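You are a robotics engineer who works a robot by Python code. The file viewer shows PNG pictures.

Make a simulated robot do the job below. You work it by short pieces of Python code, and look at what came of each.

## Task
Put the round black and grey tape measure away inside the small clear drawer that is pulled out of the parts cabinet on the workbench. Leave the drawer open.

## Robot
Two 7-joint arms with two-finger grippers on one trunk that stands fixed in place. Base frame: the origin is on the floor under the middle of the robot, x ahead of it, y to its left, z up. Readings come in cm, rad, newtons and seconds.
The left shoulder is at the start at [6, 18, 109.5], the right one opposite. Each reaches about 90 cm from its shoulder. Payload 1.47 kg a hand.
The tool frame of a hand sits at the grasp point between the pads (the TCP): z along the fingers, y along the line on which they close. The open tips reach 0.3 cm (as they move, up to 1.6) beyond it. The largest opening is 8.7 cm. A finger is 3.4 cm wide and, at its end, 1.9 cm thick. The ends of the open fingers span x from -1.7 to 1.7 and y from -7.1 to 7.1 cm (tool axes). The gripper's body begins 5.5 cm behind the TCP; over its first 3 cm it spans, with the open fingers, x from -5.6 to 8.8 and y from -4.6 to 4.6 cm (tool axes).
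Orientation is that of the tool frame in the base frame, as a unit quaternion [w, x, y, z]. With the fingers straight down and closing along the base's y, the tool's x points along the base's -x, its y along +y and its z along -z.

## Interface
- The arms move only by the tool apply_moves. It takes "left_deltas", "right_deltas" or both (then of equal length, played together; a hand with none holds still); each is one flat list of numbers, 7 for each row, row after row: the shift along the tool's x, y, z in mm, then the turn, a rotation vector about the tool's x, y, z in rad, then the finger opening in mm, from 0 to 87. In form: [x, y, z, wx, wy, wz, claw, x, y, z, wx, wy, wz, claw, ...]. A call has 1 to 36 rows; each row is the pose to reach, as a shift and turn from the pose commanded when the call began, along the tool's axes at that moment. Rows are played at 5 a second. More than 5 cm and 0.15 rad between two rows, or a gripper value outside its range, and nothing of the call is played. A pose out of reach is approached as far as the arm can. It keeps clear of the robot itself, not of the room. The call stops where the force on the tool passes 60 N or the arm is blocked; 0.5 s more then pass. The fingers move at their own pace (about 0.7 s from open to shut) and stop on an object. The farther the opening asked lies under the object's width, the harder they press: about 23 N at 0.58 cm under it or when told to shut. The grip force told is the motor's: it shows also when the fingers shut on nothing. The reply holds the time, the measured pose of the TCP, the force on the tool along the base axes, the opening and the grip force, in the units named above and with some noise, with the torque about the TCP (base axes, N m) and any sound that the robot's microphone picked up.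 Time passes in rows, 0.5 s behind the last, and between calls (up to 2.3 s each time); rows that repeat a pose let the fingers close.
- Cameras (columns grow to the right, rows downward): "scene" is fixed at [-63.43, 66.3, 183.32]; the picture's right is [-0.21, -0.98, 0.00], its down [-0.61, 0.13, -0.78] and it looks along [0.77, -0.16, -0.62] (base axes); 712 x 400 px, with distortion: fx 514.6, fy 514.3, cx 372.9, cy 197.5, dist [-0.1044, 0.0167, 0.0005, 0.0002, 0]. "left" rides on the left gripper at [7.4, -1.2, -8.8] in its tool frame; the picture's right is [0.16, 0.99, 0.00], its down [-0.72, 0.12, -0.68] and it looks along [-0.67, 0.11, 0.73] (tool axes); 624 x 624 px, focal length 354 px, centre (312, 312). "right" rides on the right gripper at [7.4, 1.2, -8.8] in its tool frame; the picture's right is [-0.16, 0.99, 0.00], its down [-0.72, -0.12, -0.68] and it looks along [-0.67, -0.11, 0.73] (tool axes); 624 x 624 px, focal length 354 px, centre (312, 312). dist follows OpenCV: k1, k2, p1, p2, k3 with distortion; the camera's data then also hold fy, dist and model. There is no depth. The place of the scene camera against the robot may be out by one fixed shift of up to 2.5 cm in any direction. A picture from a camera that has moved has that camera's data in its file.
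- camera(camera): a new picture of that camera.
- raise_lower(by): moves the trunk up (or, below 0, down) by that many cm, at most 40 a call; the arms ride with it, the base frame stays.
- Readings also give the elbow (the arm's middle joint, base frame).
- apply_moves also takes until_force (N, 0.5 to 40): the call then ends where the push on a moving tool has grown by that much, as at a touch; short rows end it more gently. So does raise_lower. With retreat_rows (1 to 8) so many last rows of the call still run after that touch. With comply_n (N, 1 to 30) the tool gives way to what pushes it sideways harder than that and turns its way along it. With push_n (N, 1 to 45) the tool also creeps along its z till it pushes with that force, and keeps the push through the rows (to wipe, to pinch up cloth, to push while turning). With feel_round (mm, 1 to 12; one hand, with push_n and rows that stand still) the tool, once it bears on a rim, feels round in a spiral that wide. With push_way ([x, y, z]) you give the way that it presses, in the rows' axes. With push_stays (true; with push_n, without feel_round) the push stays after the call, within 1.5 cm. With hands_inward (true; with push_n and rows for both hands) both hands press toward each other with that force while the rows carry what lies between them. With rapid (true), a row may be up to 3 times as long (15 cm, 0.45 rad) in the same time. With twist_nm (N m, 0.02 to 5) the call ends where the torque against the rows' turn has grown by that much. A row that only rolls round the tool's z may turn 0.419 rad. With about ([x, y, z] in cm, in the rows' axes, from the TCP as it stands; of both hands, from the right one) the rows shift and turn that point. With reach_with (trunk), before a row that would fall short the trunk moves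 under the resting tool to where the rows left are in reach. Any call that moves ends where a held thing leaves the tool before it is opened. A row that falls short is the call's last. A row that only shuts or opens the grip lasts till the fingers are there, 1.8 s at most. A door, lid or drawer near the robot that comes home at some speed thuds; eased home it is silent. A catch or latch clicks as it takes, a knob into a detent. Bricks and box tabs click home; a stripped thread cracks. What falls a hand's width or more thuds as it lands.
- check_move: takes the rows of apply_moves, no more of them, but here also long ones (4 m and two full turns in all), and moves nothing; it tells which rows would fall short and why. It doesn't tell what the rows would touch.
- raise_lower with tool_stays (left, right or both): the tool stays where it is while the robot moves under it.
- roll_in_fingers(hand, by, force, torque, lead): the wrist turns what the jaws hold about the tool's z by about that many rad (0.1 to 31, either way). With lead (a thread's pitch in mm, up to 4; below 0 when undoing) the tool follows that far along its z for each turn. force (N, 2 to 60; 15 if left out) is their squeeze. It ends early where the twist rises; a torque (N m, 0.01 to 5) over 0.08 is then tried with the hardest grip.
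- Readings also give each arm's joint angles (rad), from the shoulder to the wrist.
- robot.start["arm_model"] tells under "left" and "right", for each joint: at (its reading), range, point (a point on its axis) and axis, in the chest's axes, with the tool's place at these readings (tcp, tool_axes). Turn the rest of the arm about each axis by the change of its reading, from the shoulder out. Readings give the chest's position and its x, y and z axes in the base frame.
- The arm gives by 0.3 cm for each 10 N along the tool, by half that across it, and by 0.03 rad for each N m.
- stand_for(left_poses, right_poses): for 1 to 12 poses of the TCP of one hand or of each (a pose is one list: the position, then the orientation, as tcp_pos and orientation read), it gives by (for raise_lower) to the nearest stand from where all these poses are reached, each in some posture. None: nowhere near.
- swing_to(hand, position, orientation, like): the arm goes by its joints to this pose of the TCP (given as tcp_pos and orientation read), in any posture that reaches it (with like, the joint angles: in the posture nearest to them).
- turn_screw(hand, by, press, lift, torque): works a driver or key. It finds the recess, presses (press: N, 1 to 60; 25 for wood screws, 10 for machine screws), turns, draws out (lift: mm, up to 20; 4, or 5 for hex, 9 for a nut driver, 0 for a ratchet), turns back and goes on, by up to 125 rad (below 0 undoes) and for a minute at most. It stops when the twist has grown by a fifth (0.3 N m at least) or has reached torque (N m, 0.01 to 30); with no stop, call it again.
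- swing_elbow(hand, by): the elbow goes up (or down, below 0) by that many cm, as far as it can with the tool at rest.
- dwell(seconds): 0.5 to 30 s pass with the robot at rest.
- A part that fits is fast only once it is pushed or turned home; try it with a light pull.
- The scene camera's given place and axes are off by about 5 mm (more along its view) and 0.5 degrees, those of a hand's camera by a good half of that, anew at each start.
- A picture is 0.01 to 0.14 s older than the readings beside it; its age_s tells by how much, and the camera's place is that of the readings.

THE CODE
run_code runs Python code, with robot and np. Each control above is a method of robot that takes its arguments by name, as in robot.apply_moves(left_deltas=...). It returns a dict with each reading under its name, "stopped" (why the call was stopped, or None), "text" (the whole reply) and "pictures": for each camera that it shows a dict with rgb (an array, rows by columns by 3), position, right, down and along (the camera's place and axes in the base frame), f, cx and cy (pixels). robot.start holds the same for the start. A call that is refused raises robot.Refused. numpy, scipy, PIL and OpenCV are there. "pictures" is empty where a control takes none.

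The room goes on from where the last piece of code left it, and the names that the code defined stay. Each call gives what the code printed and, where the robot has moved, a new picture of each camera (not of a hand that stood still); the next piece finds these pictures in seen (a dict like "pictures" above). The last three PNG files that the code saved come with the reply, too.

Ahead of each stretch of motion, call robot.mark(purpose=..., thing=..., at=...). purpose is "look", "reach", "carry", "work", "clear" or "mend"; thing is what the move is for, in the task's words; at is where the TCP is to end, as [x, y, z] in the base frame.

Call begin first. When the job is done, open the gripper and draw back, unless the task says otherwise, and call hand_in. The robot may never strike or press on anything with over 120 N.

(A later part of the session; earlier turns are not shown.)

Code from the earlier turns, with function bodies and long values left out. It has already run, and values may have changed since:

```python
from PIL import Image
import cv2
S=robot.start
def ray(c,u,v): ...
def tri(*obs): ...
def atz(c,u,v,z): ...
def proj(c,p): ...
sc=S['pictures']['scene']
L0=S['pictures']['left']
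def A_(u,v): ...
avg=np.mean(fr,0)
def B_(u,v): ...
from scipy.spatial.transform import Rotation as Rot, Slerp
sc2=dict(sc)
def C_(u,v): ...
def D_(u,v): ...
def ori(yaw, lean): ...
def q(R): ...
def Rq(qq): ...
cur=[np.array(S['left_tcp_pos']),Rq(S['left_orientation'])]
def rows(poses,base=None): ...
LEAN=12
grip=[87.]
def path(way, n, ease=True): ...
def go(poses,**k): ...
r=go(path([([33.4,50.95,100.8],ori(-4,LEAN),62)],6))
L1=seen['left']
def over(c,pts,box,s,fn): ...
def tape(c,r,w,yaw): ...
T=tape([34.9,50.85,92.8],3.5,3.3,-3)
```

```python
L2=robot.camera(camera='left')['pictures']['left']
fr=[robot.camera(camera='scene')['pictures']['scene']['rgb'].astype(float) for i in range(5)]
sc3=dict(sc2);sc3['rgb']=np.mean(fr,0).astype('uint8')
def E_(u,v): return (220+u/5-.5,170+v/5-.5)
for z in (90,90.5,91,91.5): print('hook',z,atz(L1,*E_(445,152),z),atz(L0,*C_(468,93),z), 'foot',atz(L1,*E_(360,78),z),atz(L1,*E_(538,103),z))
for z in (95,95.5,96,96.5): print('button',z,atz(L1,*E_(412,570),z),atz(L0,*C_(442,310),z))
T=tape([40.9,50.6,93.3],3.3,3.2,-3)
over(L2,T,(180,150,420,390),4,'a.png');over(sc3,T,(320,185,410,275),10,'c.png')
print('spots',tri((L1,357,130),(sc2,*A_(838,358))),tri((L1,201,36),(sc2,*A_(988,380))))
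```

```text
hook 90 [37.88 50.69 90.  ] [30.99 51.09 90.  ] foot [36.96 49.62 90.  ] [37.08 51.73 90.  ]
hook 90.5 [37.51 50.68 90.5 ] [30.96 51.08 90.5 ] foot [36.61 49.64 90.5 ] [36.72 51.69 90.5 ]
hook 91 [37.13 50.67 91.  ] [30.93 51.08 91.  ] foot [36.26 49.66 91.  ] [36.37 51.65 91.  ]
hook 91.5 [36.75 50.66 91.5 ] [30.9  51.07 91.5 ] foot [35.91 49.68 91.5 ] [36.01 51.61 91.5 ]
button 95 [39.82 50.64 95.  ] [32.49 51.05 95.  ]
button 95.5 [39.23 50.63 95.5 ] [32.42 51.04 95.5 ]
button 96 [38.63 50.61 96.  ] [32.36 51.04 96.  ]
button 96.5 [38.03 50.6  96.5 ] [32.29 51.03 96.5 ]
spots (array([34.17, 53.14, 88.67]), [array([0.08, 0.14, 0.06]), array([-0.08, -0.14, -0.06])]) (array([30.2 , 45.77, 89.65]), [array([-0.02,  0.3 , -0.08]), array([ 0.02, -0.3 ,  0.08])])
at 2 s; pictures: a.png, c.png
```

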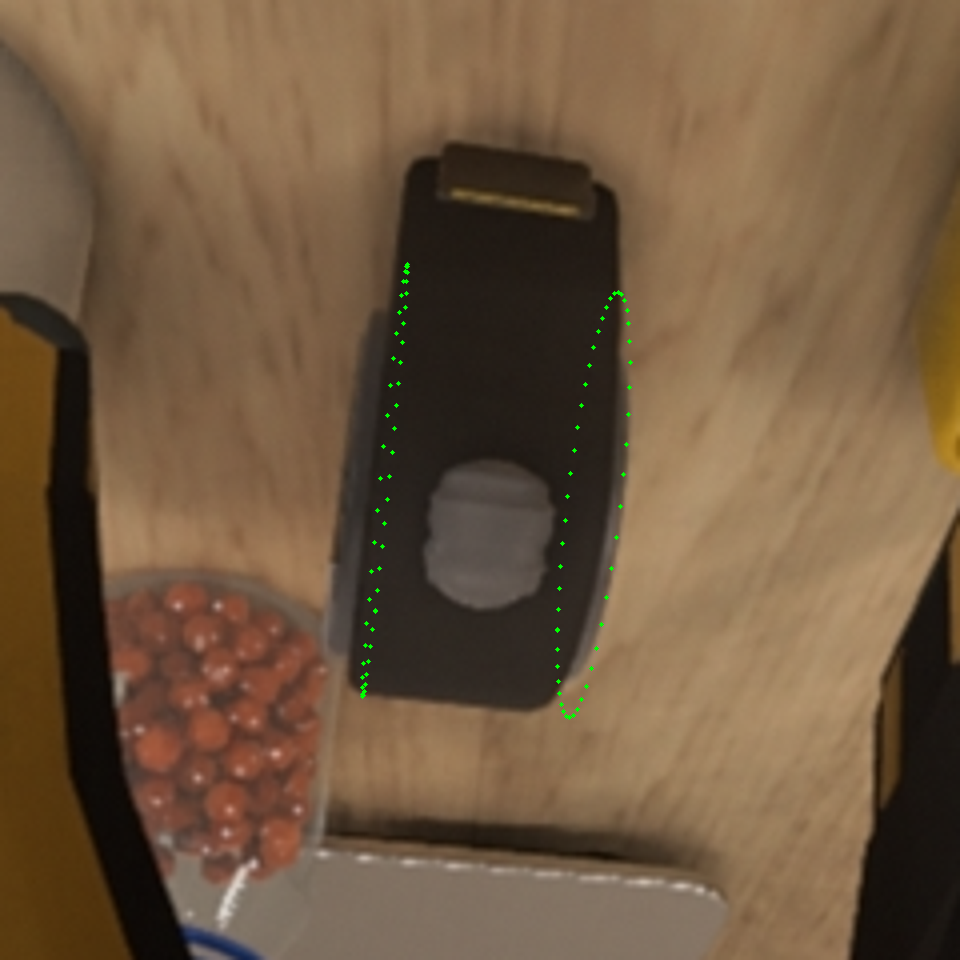

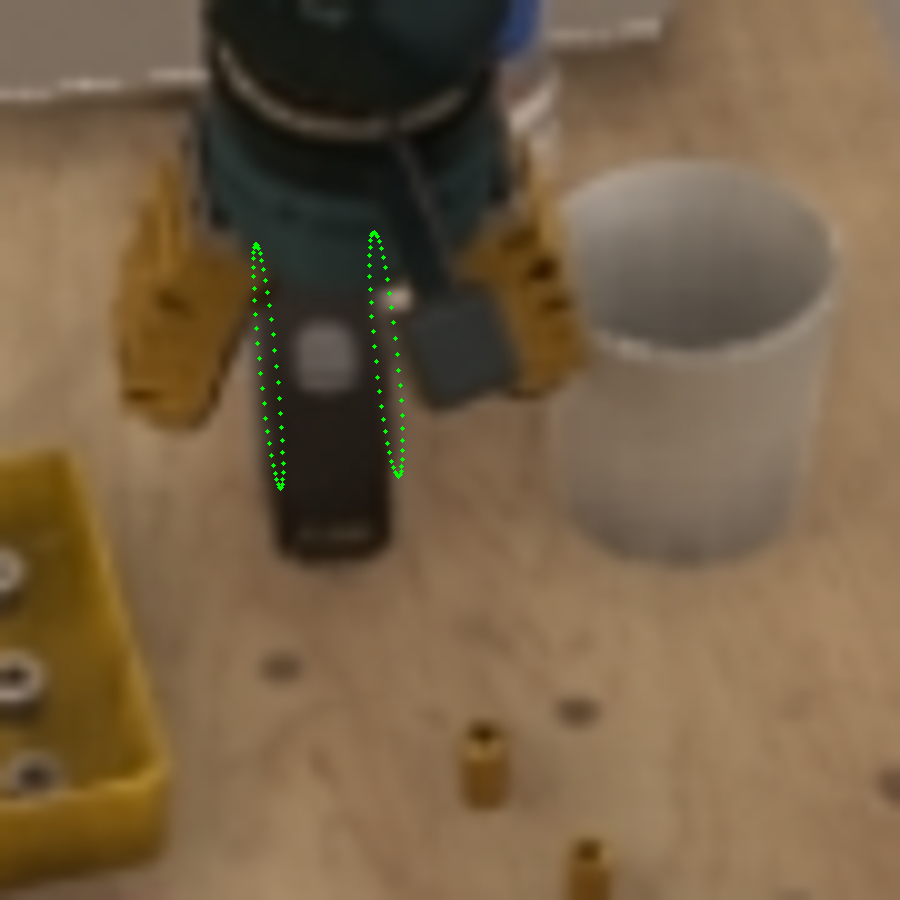

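```python
def circ(P):
    s=np.linalg.lstsq(np.c_[2*P[:,:2],np.ones(len(P))],(P[:,:2]**2).sum(1),rcond=None)[0]
    return s[:2].round(2),np.sqrt(s[2]+s[0]**2+s[1]**2).round(2)
pts=[]
for z in (97.5,98,98.5,99):
    c,r_=circ(np.array([atz(L0,*p,z) for p in [(20,125),(60,74),(130,95),(175,150),(183,195),(135,231),(60,205)]]))
    print(z,c,r_,[np.linalg.norm(atz(L1,*p,z)[:2]-c).round(2) for p in [(2,233),(45,228),(105,242),(20,303),(70,329)]])
    if z==98.5: pts+=[(c[0]+r_*np.cos(a),c[1]+r_*np.sin(a),z) for a in np.linspace(0,6.28,50)]
print('jar lid',tri((L0,197,336),(sc2,*D_(913,458))))
print('jar foot',atz(L0,215,241,90),atz(L1,228,292,90),atz(L0,246,270,90.5))
Image.fromarray(L2['rgb']).crop((0,120,560,480)).resize((1680,1080),Image.BICUBIC).save('b.png')
over(L1,pts,(0,100,300,400),3,'a.png')
# finger outline in tool coords (near face at tool x=+1.7)
Rm=Rq(r['left_orientation']);pm=np.array(r['left_tcp_pos'])
def tool_at_x(c,u,v,x):
    o,d=ray(c,u,v);o=Rm.inv().apply(o-pm);d=Rm.inv().apply(d);return (o+d*(x-o[0])/d[0]).round(2)
for x in (1.0,1.7):
  print([tool_at_x(L1,*p,x) for p in [(200,232),(143,229),(112,233),(92,274),(82,314),(68,372),(420,266),(478,275),(504,287),(522,325),(537,385)]])
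```

```text
97.5 [38.68 40.48] 4.27 [np.float64(4.14), np.float64(4.02), np.float64(3.98), np.float64(4.53), np.float64(4.73)]
98 [38.45 40.73] 4.17 [np.float64(4.24), np.float64(4.28), np.float64(4.29), np.float64(3.98), np.float64(4.0)]
98.5 [38.22 40.99] 4.06 [np.float64(4.38), np.float64(4.55), np.float64(4.61), np.float64(3.48), np.float64(3.3)]
99 [37.99 41.25] 3.96 [np.float64(4.56), np.float64(4.83), np.float64(4.92), np.float64(3.04), np.float64(2.6)]
jar lid (array([54.65, 44.24, 95.16]), [array([-0.05,  0.18, -0.11]), array([ 0.05, -0.18,  0.11])])
jar foot [47.64 44.83 90.  ] [47.61 44.79 90.  ] [50.05 47.74 90.5 ]
[array([ 1.  , -3.83,  1.39]), array([ 1.  , -5.52,  1.11]), array([ 1.  , -6.26,  0.67]), array([ 1.  , -5.97, -1.33]), array([ 1.  , -5.55, -2.78]), array([ 1.  , -5.09, -4.4 ]), array([1.  , 3.54, 1.13]), array([1.  , 5.61, 1.05]), array([1.  , 6.35, 0.54]), array([ 1.  ,  6.14, -1.3 ]), array([ 1.  ,  5.5 , -3.52])]
[array([ 1.7 , -3.54,  0.27]), array([ 1.7 , -5.04,  0.03]), array([ 1.7 , -5.7 , -0.37]), array([ 1.7 , -5.44, -2.15]), array([ 1.7 , -5.07, -3.44]), array([ 1.7 , -4.65, -4.88]), array([1.7 , 3.02, 0.04]), array([ 1.7 ,  4.86, -0.03]), array([ 1.7 ,  5.52, -0.48]), array([ 1.7 ,  5.33, -2.12]), array([ 1.7 ,  4.77, -4.09])]
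at 2 s; pictures: b.png, a.png
```

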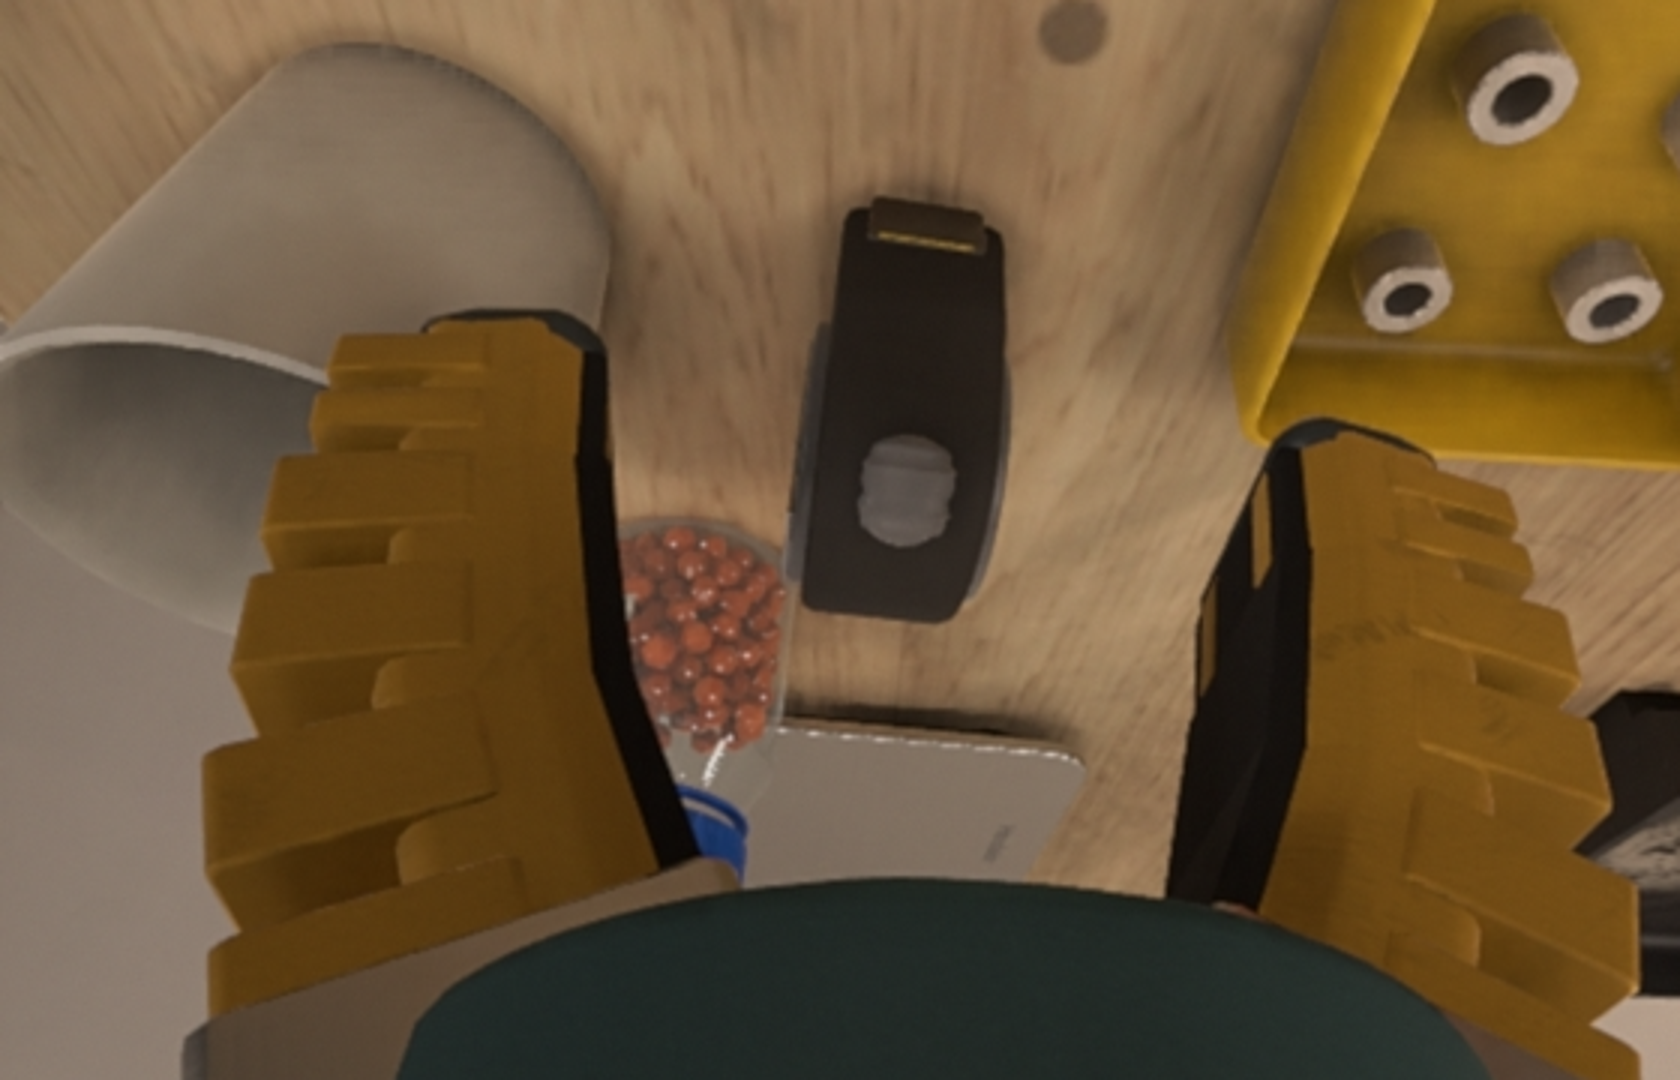

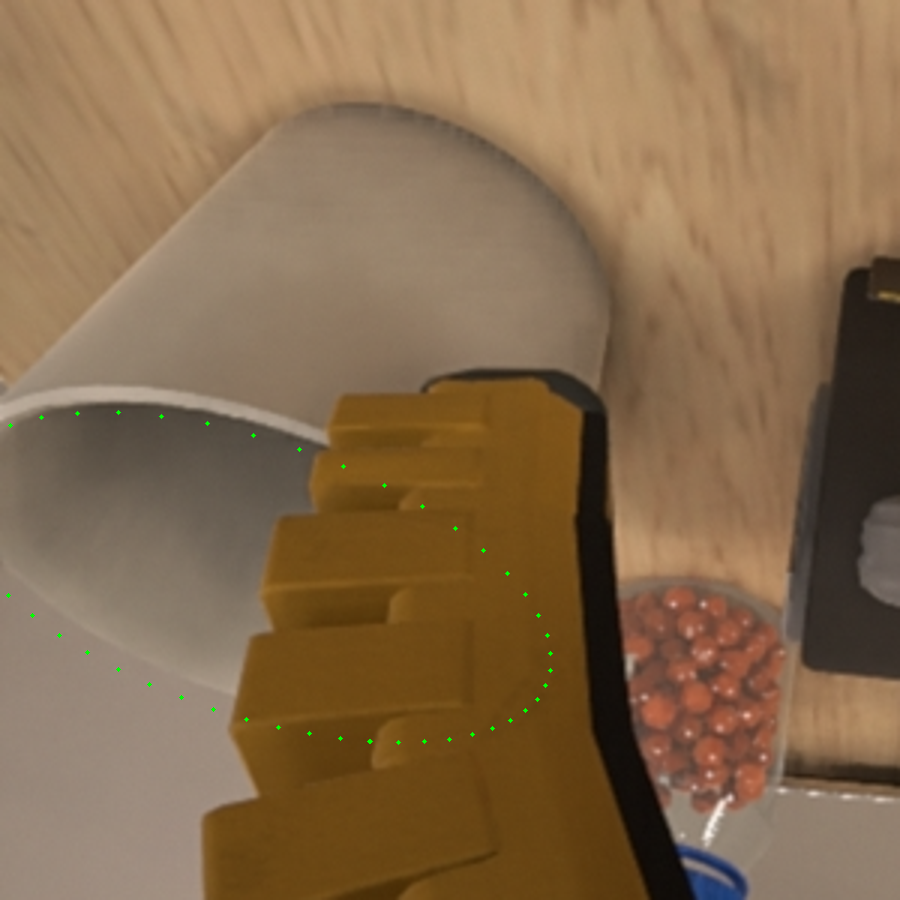

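```python
robot.mark(purpose='reach',thing='round black and grey tape measure',at=[40.5,50.5,94.3])
Rg=ori(-4,LEAN)
r=go(path([([38.5,51.0,100.6],Rg,52),([40.7,50.85,99.0],Rg,52),([40.7,50.65,97],Rg,52),([40.5,50.5,94.3],Rg,52)],11))
```

```text
t: 4.4
left_tcp_pos: [40.47, 50.41, 94.31]
left_orientation: [0.103, 0.034, 0.994, -0.003]
left_wrist_force: [-0.7, -0.4, 0.4]
left_ft_torque: [0.01, -0.02, -0.01]
left_finger_gap: 5.45
left_grip_force: 4.5
left_joint angles: [0.682, 0.304, -0.098, 1.974, -0.133, 0.487, -0.77]
left_elbow: [16.87, 38.22, 138.11]
left joints allow a turn about the tool's z of: [2.967, -4.887]
trunk travel left (down, up): [-9.4, 13.6]
chest position: [2.9, -0.02, 109.38]
chest axes: [[1.0, 0.0, 0.0], [0.0, 1.0, 0.0], [0.0, 0.0, 1.0]]
at 4 s; pictures: scene, left
```

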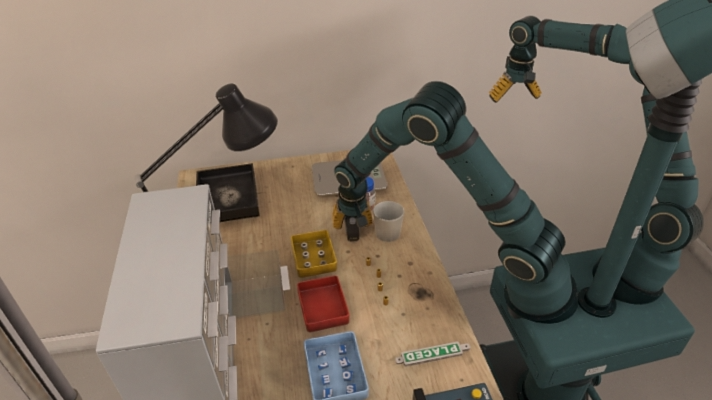

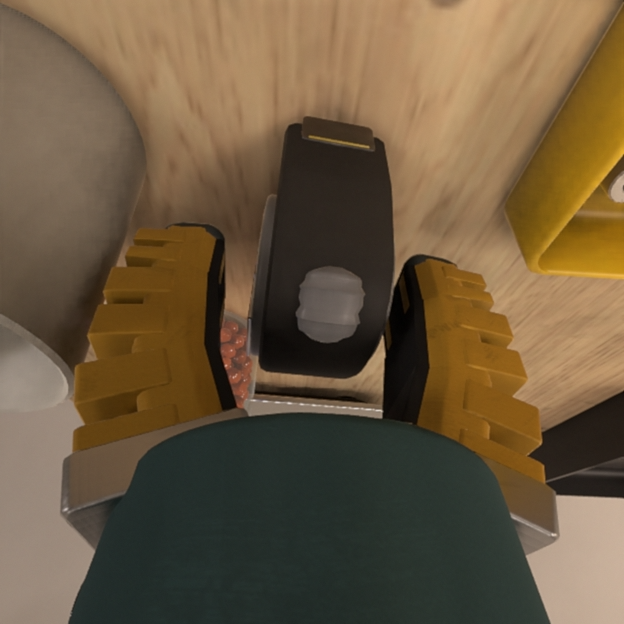

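```python
L3=seen['left']
print('hook',tri((L1,*E_(445,152)),(L3,338,143)),'foot',tri((L1,*E_(360,78)),(L3,305,117)),tri((L1,*E_(538,103)),(L3,372,127)),'button',tri((L1,*E_(412,570)),(L3,330,305)))
r=go([([40.5,50.7,94.3],Rg,40)]+[([40.5,50.7,94.3],Rg,20)]*3)
```

```text
hook (array([36.97, 50.77, 91.29]), [array([0.04, 0.11, 0.03]), array([-0.04, -0.11, -0.03])]) foot (array([37.  , 49.73, 89.97]), [array([0.02, 0.12, 0.01]), array([-0.02, -0.12, -0.01])]) (array([36.74, 51.79, 90.59]), [array([0.05, 0.1 , 0.04]), array([-0.05, -0.1 , -0.04])]) button (array([36.78, 50.6 , 97.51]), [array([-0.02,  0.02, -0.03]), array([ 0.02, -0.02,  0.03])])
t: 5.8
left_tcp_pos: [40.51, 50.58, 94.52]
left_orientation: [0.103, 0.035, 0.994, -0.003]
left_wrist_force: [-0.4, -0.3, 3.8]
left_mean force: [-0.26, -0.14, 2.6]
left_ft_torque: [0.0, 0.0, 0.0]
left_finger_gap: 2.65
left_grip_force: 22.8
left_joint angles: [0.684, 0.305, -0.096, 1.967, -0.131, 0.492, -0.773]
left_elbow: [17.1, 38.25, 137.65]
left joints allow a turn about the tool's z of: [2.967, -4.887]
trunk travel left (down, up): [-9.4, 13.6]
chest position: [2.89, -0.04, 109.38]
chest axes: [[1.0, 0.0, 0.0001], [0.0, 1.0, 0.0002], [-0.0001, -0.0002, 1.0]]
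at 6 s; pictures: scene, left
```

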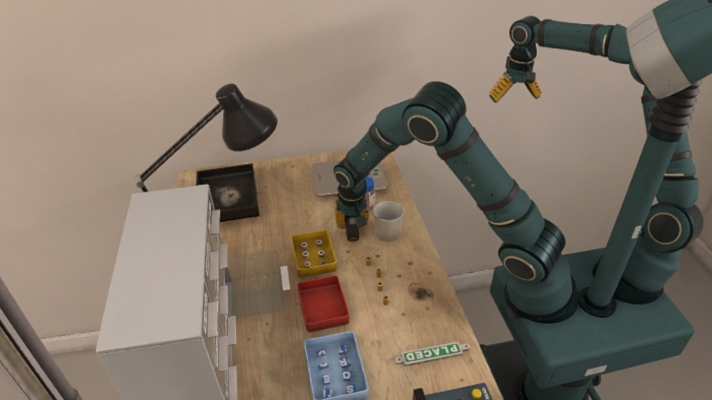

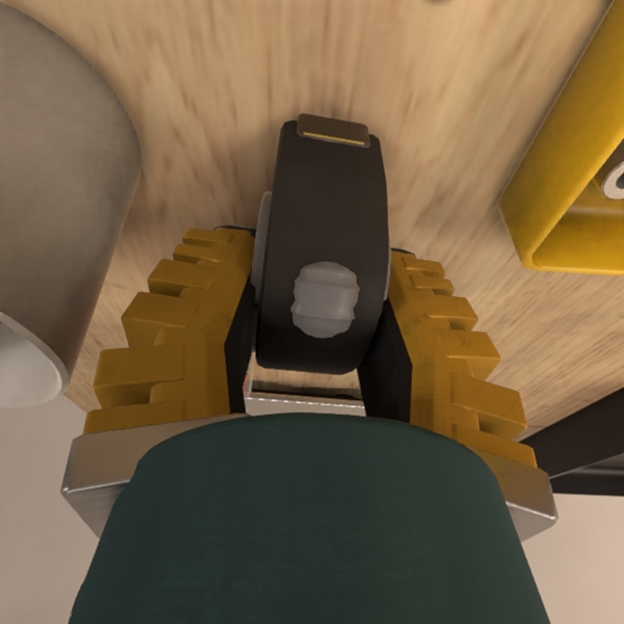

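```python
sc4=dict(sc2);sc4['rgb']=seen['scene']['rgb']
print([atz(sc2,*B_(*p),90.6) for p in [(795,750),(755,398),(310,828),(265,462)]])
print([atz(sc2,*B_(*p),98) for p in [(765,515),(722,150),(275,578),(232,213)]])
way=[([40.0,51.0,99.5],Rg,20),([36.5,52.5,103.5],ori(5,LEAN),20),([27.5,60,105.5],ori(50,LEAN),20),([23,71,105.5],ori(90,LEAN),20)]
P=path(way,22)
print(max((a[1].inv()*b[1]).magnitude() for a,b in zip(P,P[1:])))
print(robot.check_move(left_deltas=rows(P))['text'])
pts=[]
for p,R,g in P:
    w=p+R.apply([0,0,-19.2]);pts+=[p,w,w-5.5*sc['down']]
over(sc4,pts,(100,50,450,350),3,'a.png')
for z in (110,115,120,125,130): print(z,atz(sc2,224,135,z),atz(sc2,277,122,z),atz(sc2,140,182,z))
```

```text
[array([16.31, 71.11, 90.6 ]), array([27.65, 71.21, 90.6 ]), array([16.2 , 82.23, 90.6 ]), array([27.9 , 83.23, 90.6 ])]
[array([16.88, 70.91, 98.  ]), array([28.81, 71.07, 98.  ]), array([17.16, 81.72, 98.  ]), array([29.01, 82.72, 98.  ])]
0.1150257365451629
every row is in reach
110 [ 64.83  82.07 110.  ] [ 68.78  67.12 110.  ] [ 46.85 102.4  110.  ]
115 [ 56.21  81.05 115.  ] [ 59.89  67.11 115.  ] [ 39.45 100.   115.  ]
120 [ 47.59  80.02 120.  ] [ 51.01  67.09 120.  ] [ 32.05  97.6  120.  ]
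125 [ 38.98  79.   125.  ] [ 42.13  67.08 125.  ] [ 24.64  95.2  125.  ]
130 [ 30.36  77.97 130.  ] [ 33.24  67.06 130.  ] [ 17.24  92.81 130.  ]
at 6 s; pictures: scene, a.png
```

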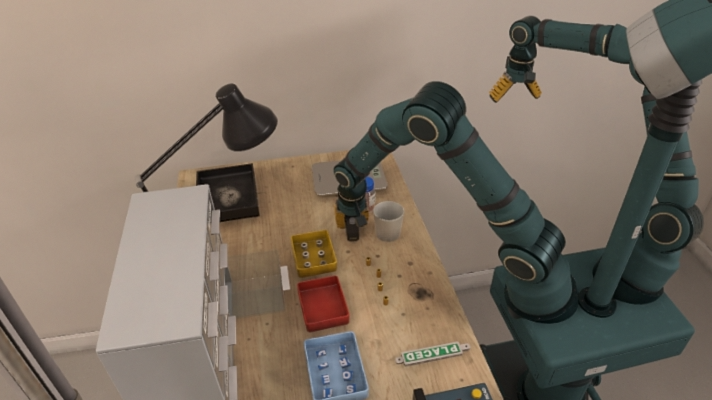

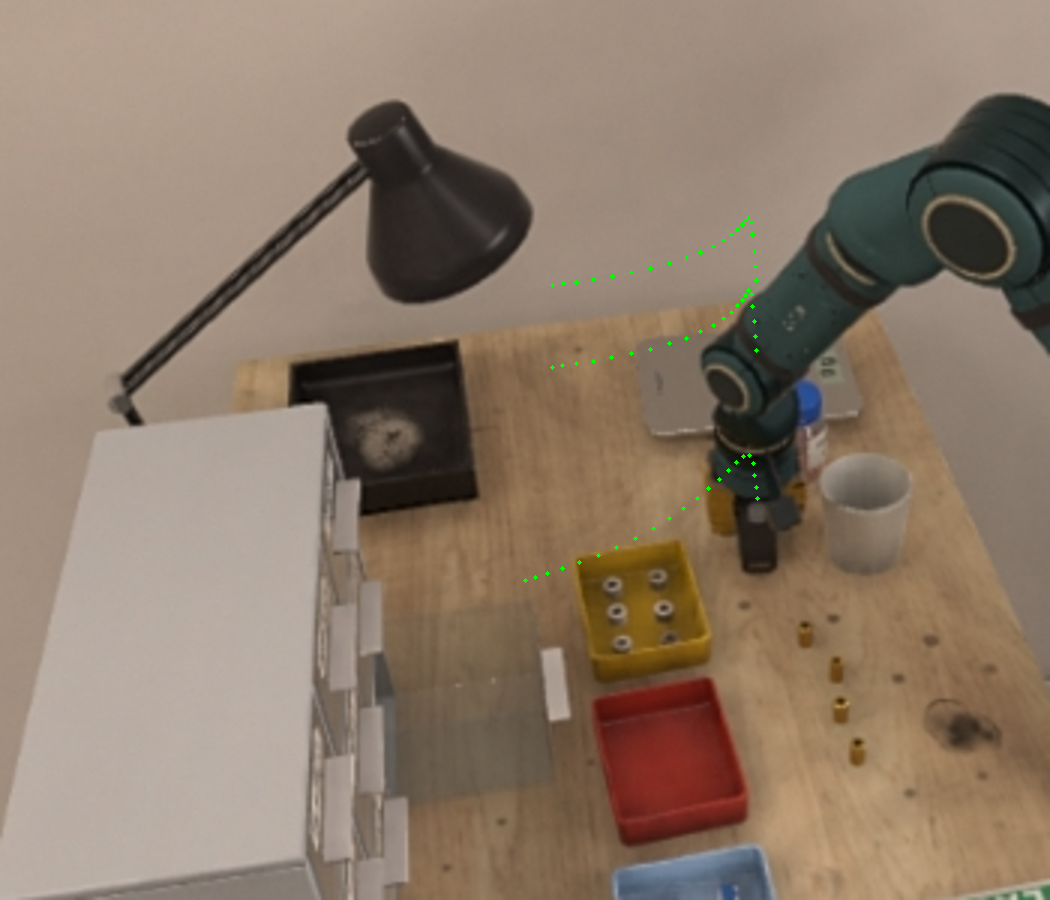

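```python
robot.mark(purpose='carry',thing='round black and grey tape measure',at=[22.6,76,95.2])
r=go(P)
```

```text
t: 10.5
left_tcp_pos: [22.97, 71.03, 105.65]
left_orientation: [0.076, -0.703, 0.703, 0.074]
left_wrist_force: [0.8, 0.0, -2.4]
left_ft_torque: [0.02, -0.03, 0.0]
left_finger_gap: 2.54
left_grip_force: 20.4
left_joint angles: [0.841, 0.206, -0.398, 1.614, -0.148, 0.812, 0.433]
left_elbow: [12.4, 38.44, 139.33]
left joints allow a turn about the tool's z of: [3.491, -3.491]
trunk travel left (down, up): [-9.4, 13.6]
chest position: [2.9, 0.01, 109.38]
chest axes: [[1.0, 0.0, 0.0], [0.0, 1.0, -0.0003], [0.0, 0.0003, 1.0]]
at 11 s; pictures: scene, left
```

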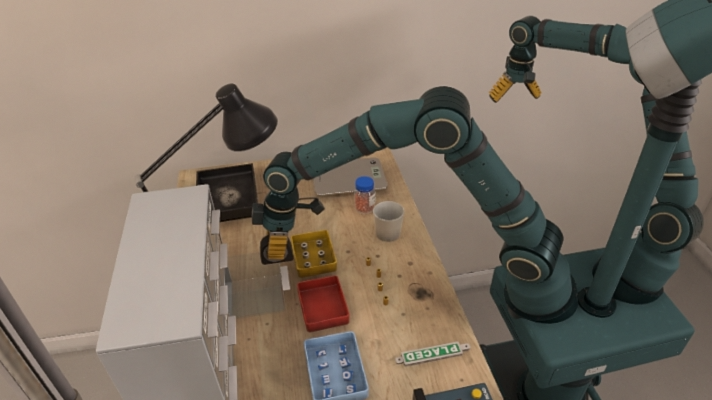

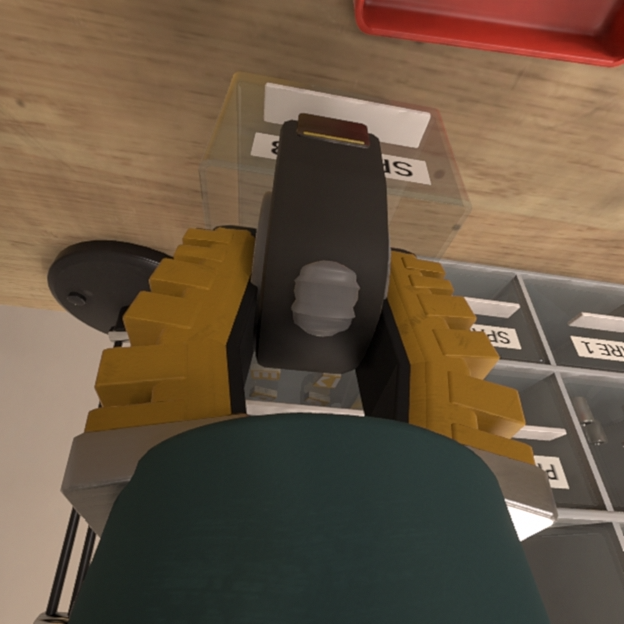

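```python
L4=seen['left'];sc5=dict(sc2);sc5['rgb']=np.mean([robot.camera(camera='scene')['pictures']['scene']['rgb'].astype(float) for i in range(5)],0).astype('uint8')
for n,a,b in [('far top',(722,150),(200,165)),('near top',(765,515),(471,207)),('far bot',(755,398),(235,72)),('near bot',(795,750),(439,109)),('handle far',(822,308),(264,120)),('handle near',(852,545),(417,148)),('mid handle bottom row',(305,810),(508,318))]:
    print(n,tri((sc2,*B_(*a)),(L4,*b)))
print('mid handle row2',tri((sc2,*B_(230,790)),(L4,550,440)))
print('mid handle row3 near end',tri((sc2,*B_(312,1088)),(L4,508,318)))
print('cab foot',atz(L4,440,259,90),atz(L4,620,283,90))
Image.fromarray(L4['rgb']).crop((170,50,510,290)).resize((1360,960),Image.BICUBIC).save('b.png')
pm=np.array(r['left_tcp_pos'])
over(sc5,[pm+[0,a,b] for a in range(-10,11,2) for b in range(-6,22,2)],(200,140,340,320),6,'a.png')
print(proj(sc5,pm))
```

```text
far top (array([28.03, 71.13, 98.91]), [array([0.09, 0.11, 0.1 ]), array([-0.09, -0.11, -0.1 ])])
near top (array([15.93, 70.97, 99.13]), [array([0.05, 0.12, 0.05]), array([-0.05, -0.12, -0.05])])
far bot (array([28.08, 71.18, 90.1 ]), [array([-0.02, -0.05, -0.03]), array([0.02, 0.05, 0.03])])
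near bot (array([16.15, 70.97, 90.7 ]), [array([-0.04, -0.14, -0.04]), array([0.04, 0.14, 0.04])])
handle far (array([25.45, 69.7 , 96.16]), [array([0.28, 0.51, 0.29]), array([-0.28, -0.51, -0.29])])
handle near (array([18.1 , 69.81, 95.81]), [array([0.26, 0.67, 0.26]), array([-0.26, -0.67, -0.26])])
mid handle bottom row (array([ 8.86, 80.22, 99.03]), [array([-0.36, -0.65, -0.42]), array([0.36, 0.65, 0.42])])
mid handle row2 (array([  5.65,  81.86, 105.4 ]), [array([0.37, 0.46, 0.4 ]), array([-0.37, -0.46, -0.4 ])])
mid handle row3 near end (array([ 5.47, 82.03, 95.88]), [array([0.33, 0.57, 0.35]), array([-0.33, -0.57, -0.35])])
cab foot [10.1  83.23 90.  ] [-7.83 83.08 90.  ]
[274.5520713  242.62202774]
at 11 s; pictures: b.png, a.png
```

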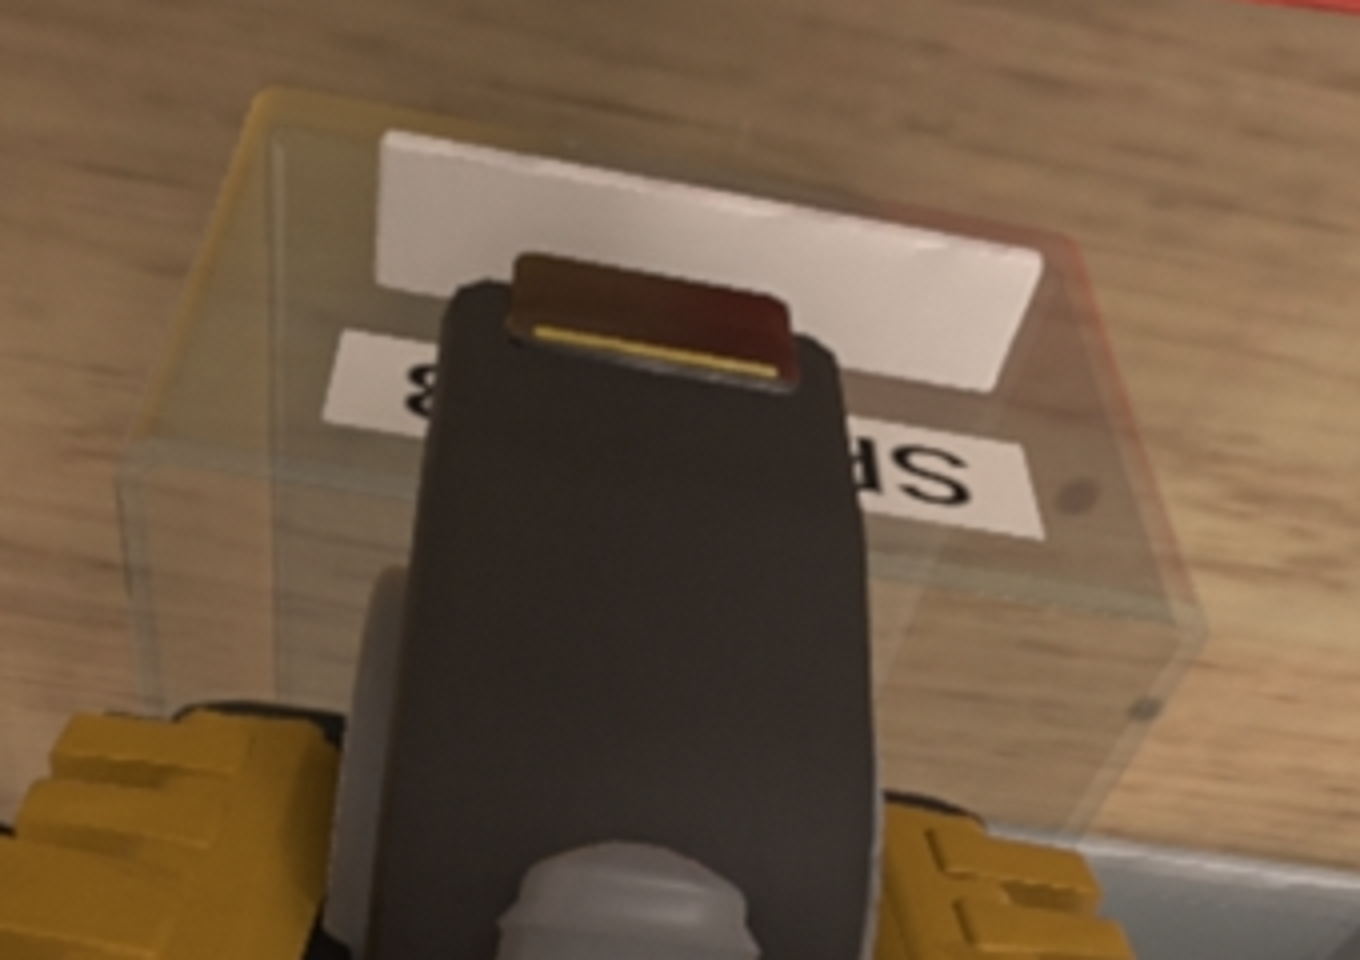

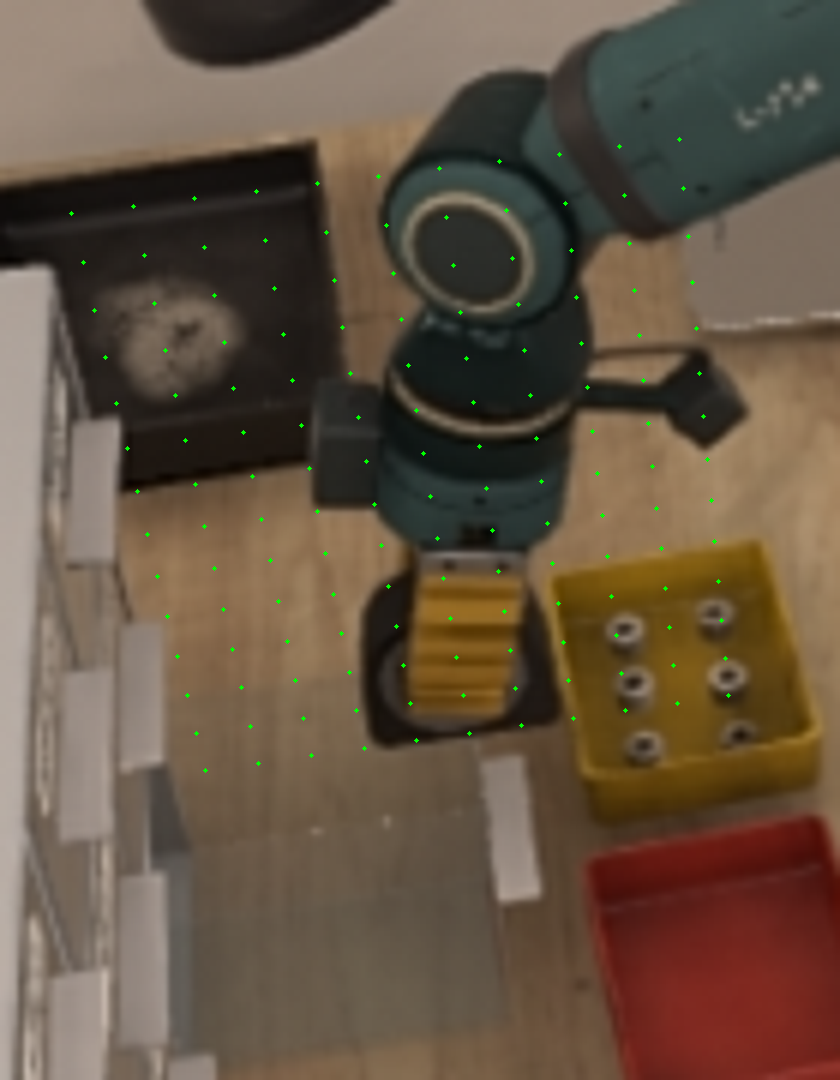

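```python
Rd=ori(90,LEAN)
r=go(path([([22.2,75.3,105.0],Rd,20),([22.0,76.2,103.2],Rd,20),([22.0,76.2,97.5],Rd,20)],11))
s=seen if False else robot.camera(camera='scene')['pictures']
Image.fromarray(s['scene']['rgb']).crop((190,160,330,330)).resize((840,1020),Image.BICUBIC).save('a.png')
```

```text
t: 13.2
left_tcp_pos: [22.06, 76.22, 97.51]
left_orientation: [0.077, -0.702, 0.704, 0.074]
left_wrist_force: [-0.1, 0.7, -2.4]
left_ft_torque: [0.0, -0.02, 0.01]
left_finger_gap: 2.54
left_grip_force: 20.7
left_joint angles: [0.984, 0.431, -0.375, 1.477, 0.009, 0.716, 0.279]
left_elbow: [14.62, 43.78, 133.67]
left joints allow a turn about the tool's z of: [3.665, -3.316]
trunk travel left (down, up): [-9.4, 13.6]
chest position: [2.91, -0.0, 109.38]
chest axes: [[1.0, 0.0, -0.0001], [0.0, 1.0, -0.0002], [0.0001, 0.0002, 1.0]]
at 13 s; pictures: scene, left, a.png
```

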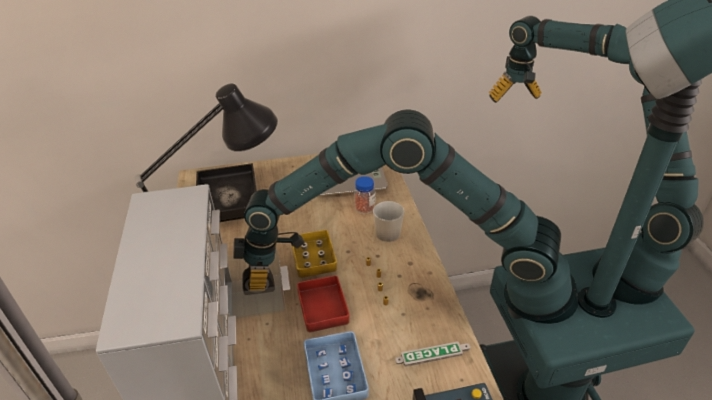

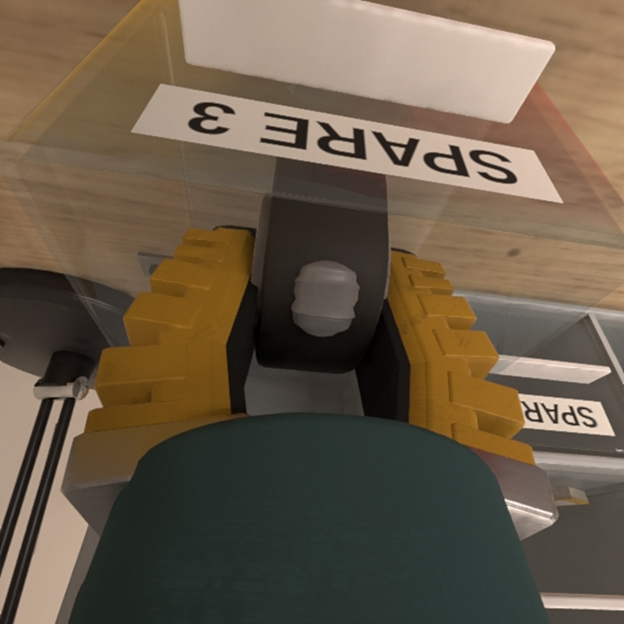

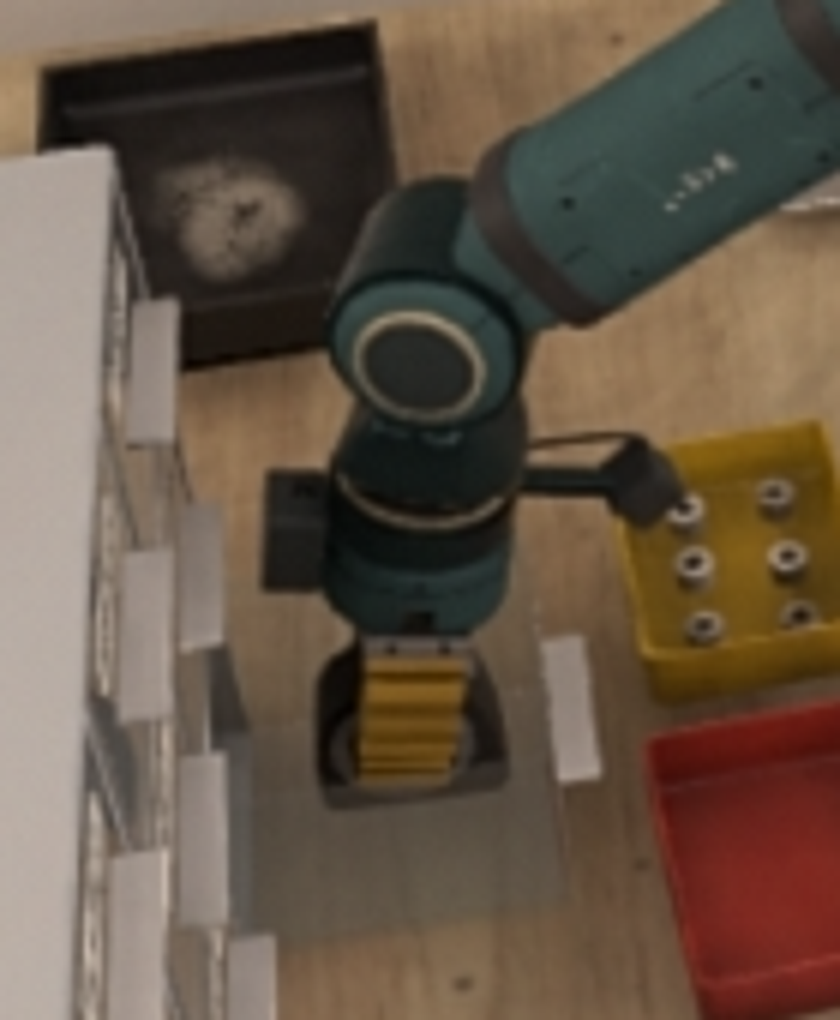

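```python
r=go([([22.0,76.2,z],Rd,20) for z in (97.0,96.5,96.1,95.8,95.55,95.3,95.1,94.9,94.7,94.5)],until_force=3)
```

```text
t: 15.1
left_tcp_pos: [22.1, 76.05, 95.76]
left_orientation: [0.076, -0.703, 0.704, 0.074]
left_wrist_force: [0.2, -0.4, -2.2]
left_ft_torque: [-0.04, -0.04, 0.0]
left_finger_gap: 2.58
left_grip_force: 21.1
left_joint angles: [0.993, 0.459, -0.372, 1.485, 0.019, 0.679, 0.272]
left_elbow: [15.21, 44.57, 132.66]
left joints allow a turn about the tool's z of: [3.84, -3.316]
trunk travel left (down, up): [-9.4, 13.6]
chest position: [2.9, -0.01, 109.38]
chest axes: [[1.0, 0.0, 0.0], [0.0, 1.0, -0.0001], [0.0, 0.0001, 1.0]]
stopped in row 7 (left hand): the force on the tool changed by as much as was asked; the commanded pose now lies on the row's line, as far along as the tool got
at 15 s; pictures: scene, left
```

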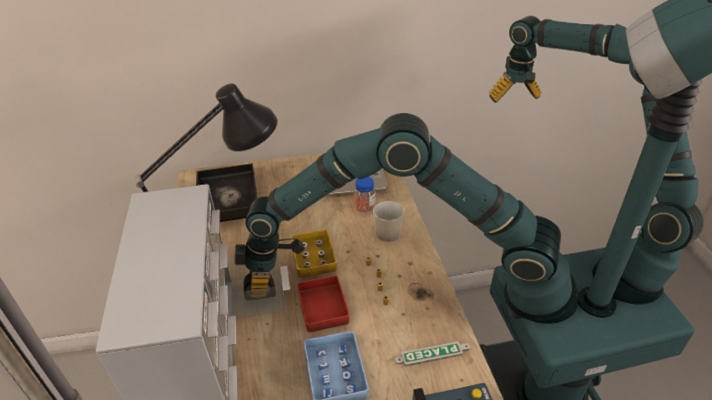

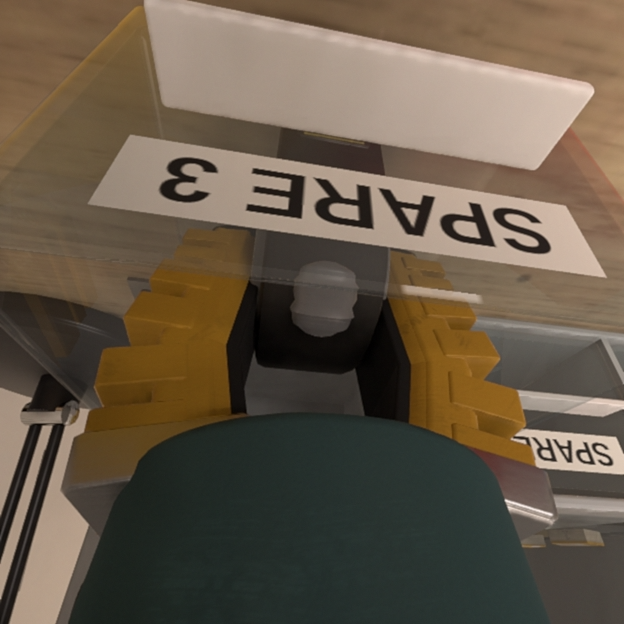

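```python
L6=seen['left']
print('bottom corner',tri((L4,235,72),(L6,139,8)))
print('label',tri((L4,256,132),(L6,130,135)),tri((L4,431,184),(L6,606,277)))
o,d=ray(L6,320,289);print('rim',o+d*(71.2-o[1])/d[1])
print('bench spot',tri((L4,456,227),(L6,524,277)))
a=np.mean([robot.camera(camera='scene')['pictures']['scene']['rgb'].astype(float) for i in range(4)],0).astype('uint8')
Image.fromarray(a).crop((190,190,320,330)).resize((910,980),Image.BICUBIC).save('a.png')
```

```text
bottom corner (array([28.06, 71.12, 90.  ]), [array([-0.01, -0.03, -0.01]), array([0.01, 0.03, 0.01])])
label (array([26.02, 70.68, 96.85]), [array([-0.01,  0.06,  0.03]), array([ 0.01, -0.06, -0.03])]) (array([18.22, 70.37, 99.1 ]), [array([0.01, 0.03, 0.02]), array([-0.01, -0.03, -0.02])])
rim [22.52323151 71.2        99.39407496]
bench spot (array([10.89, 78.97, 90.67]), [array([-0.  , -0.01, -0.  ]), array([0.  , 0.01, 0.  ])])
at 15 s; pictures: a.png
```

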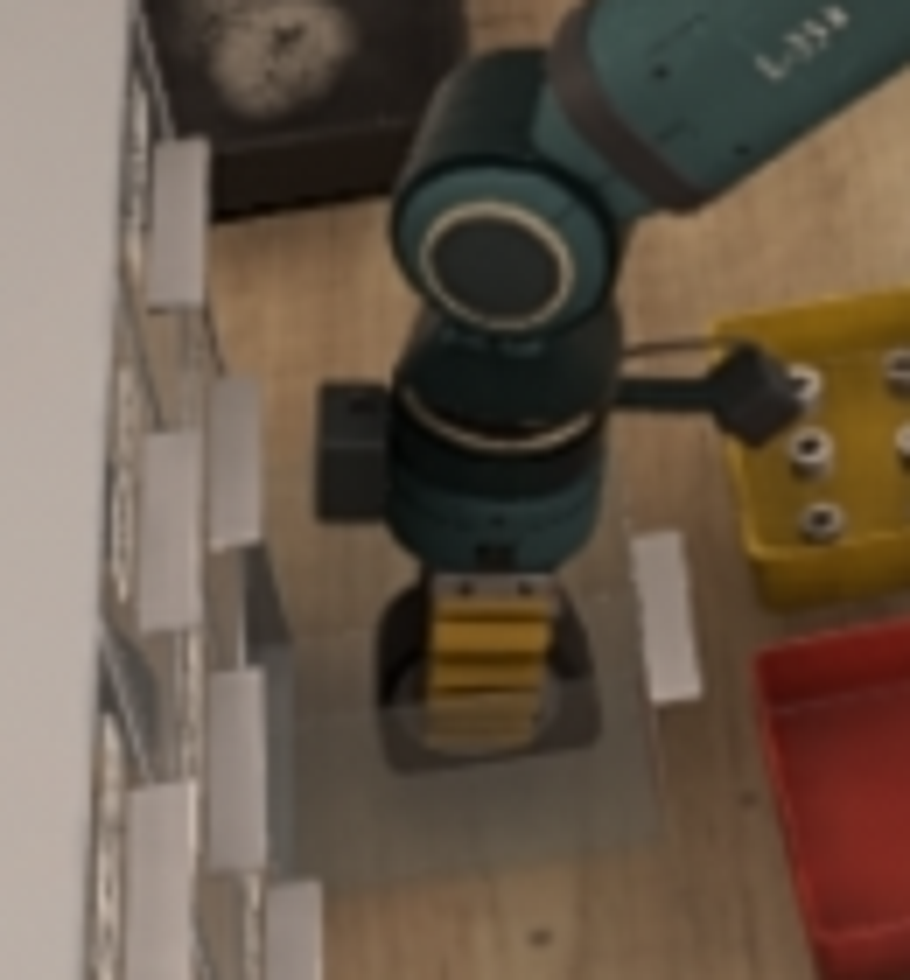

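```python
cur[0]=np.array([22.0,76.2,95.74]);cur[1]=Rd
robot.mark(purpose='clear',thing='round black and grey tape measure',at=[23,66,112])
r=go([([22.0,76.2,95.55],Rd,20),([22.0,76.2,95.55],Rd,34),([22.0,76.2,95.55],Rd,46),([22.0,76.2,95.55],Rd,46)])
```

```text
t: 16.7
left_tcp_pos: [21.94, 76.06, 95.57]
left_orientation: [-0.075, 0.703, -0.703, -0.074]
left_wrist_force: [-0.1, 0.1, -0.1]
left_mean force: [-0.26, 0.18, -0.56]
left_ft_torque: [0.01, -0.01, 0.04]
left_finger_gap: 4.76
left_grip_force: 4.3
left_joint angles: [0.998, 0.463, -0.37, 1.487, 0.023, 0.675, 0.269]
left_elbow: [15.25, 44.6, 132.88]
left joints allow a turn about the tool's z of: [3.84, -3.316]
trunk travel left (down, up): [-9.4, 13.6]
chest position: [2.9, -0.02, 109.38]
chest axes: [[1.0, 0.0, 0.0], [0.0, 1.0, 0.0], [0.0, 0.0, 1.0]]
at 17 s; pictures: scene, left
```

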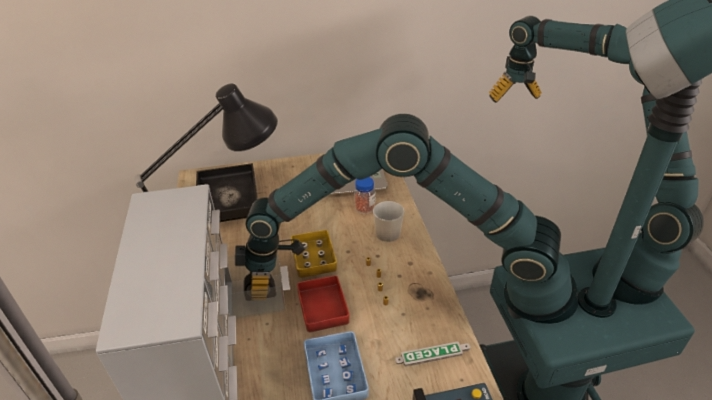

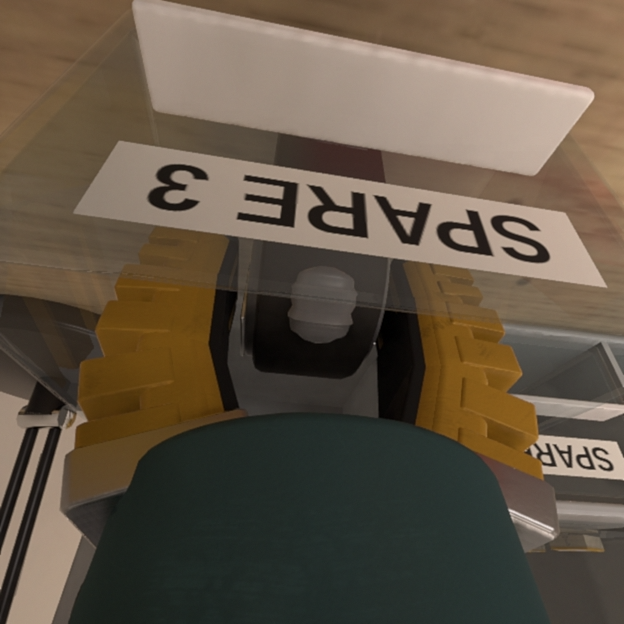

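```python
r=go(path([([22.0,75.8,99],Rd,46),([22.0,74.8,103],Rd,46),([23,66,112],Rd,87)],13))
a=np.mean([robot.camera(camera='scene')['pictures']['scene']['rgb'].astype(float) for i in range(5)],0)
Image.fromarray(np.hstack([avg[150:400,180:480],a[150:400,180:480]]).astype('uint8')).resize((1800,750),Image.BICUBIC).save('a.png')
```

```text
t: 19.8
left_tcp_pos: [23.08, 66.03, 111.94]
left_orientation: [0.074, -0.703, 0.703, 0.076]
left_wrist_force: [-0.5, -0.1, 0.2]
left_ft_torque: [0.01, -0.02, -0.01]
left_finger_gap: 8.72
left_grip_force: 0.1
left_joint angles: [0.717, 0.016, -0.394, 1.705, -0.295, 0.932, 0.578]
left_elbow: [7.96, 33.85, 142.24]
left joints allow a turn about the tool's z of: [3.491, -2.443]
trunk travel left (down, up): [-9.4, 13.6]
chest position: [2.91, -0.0, 109.38]
chest axes: [[1.0, 0.0, -0.0001], [0.0, 1.0, -0.0002], [0.0001, 0.0002, 1.0]]
at 20 s; pictures: scene, left, a.png
```

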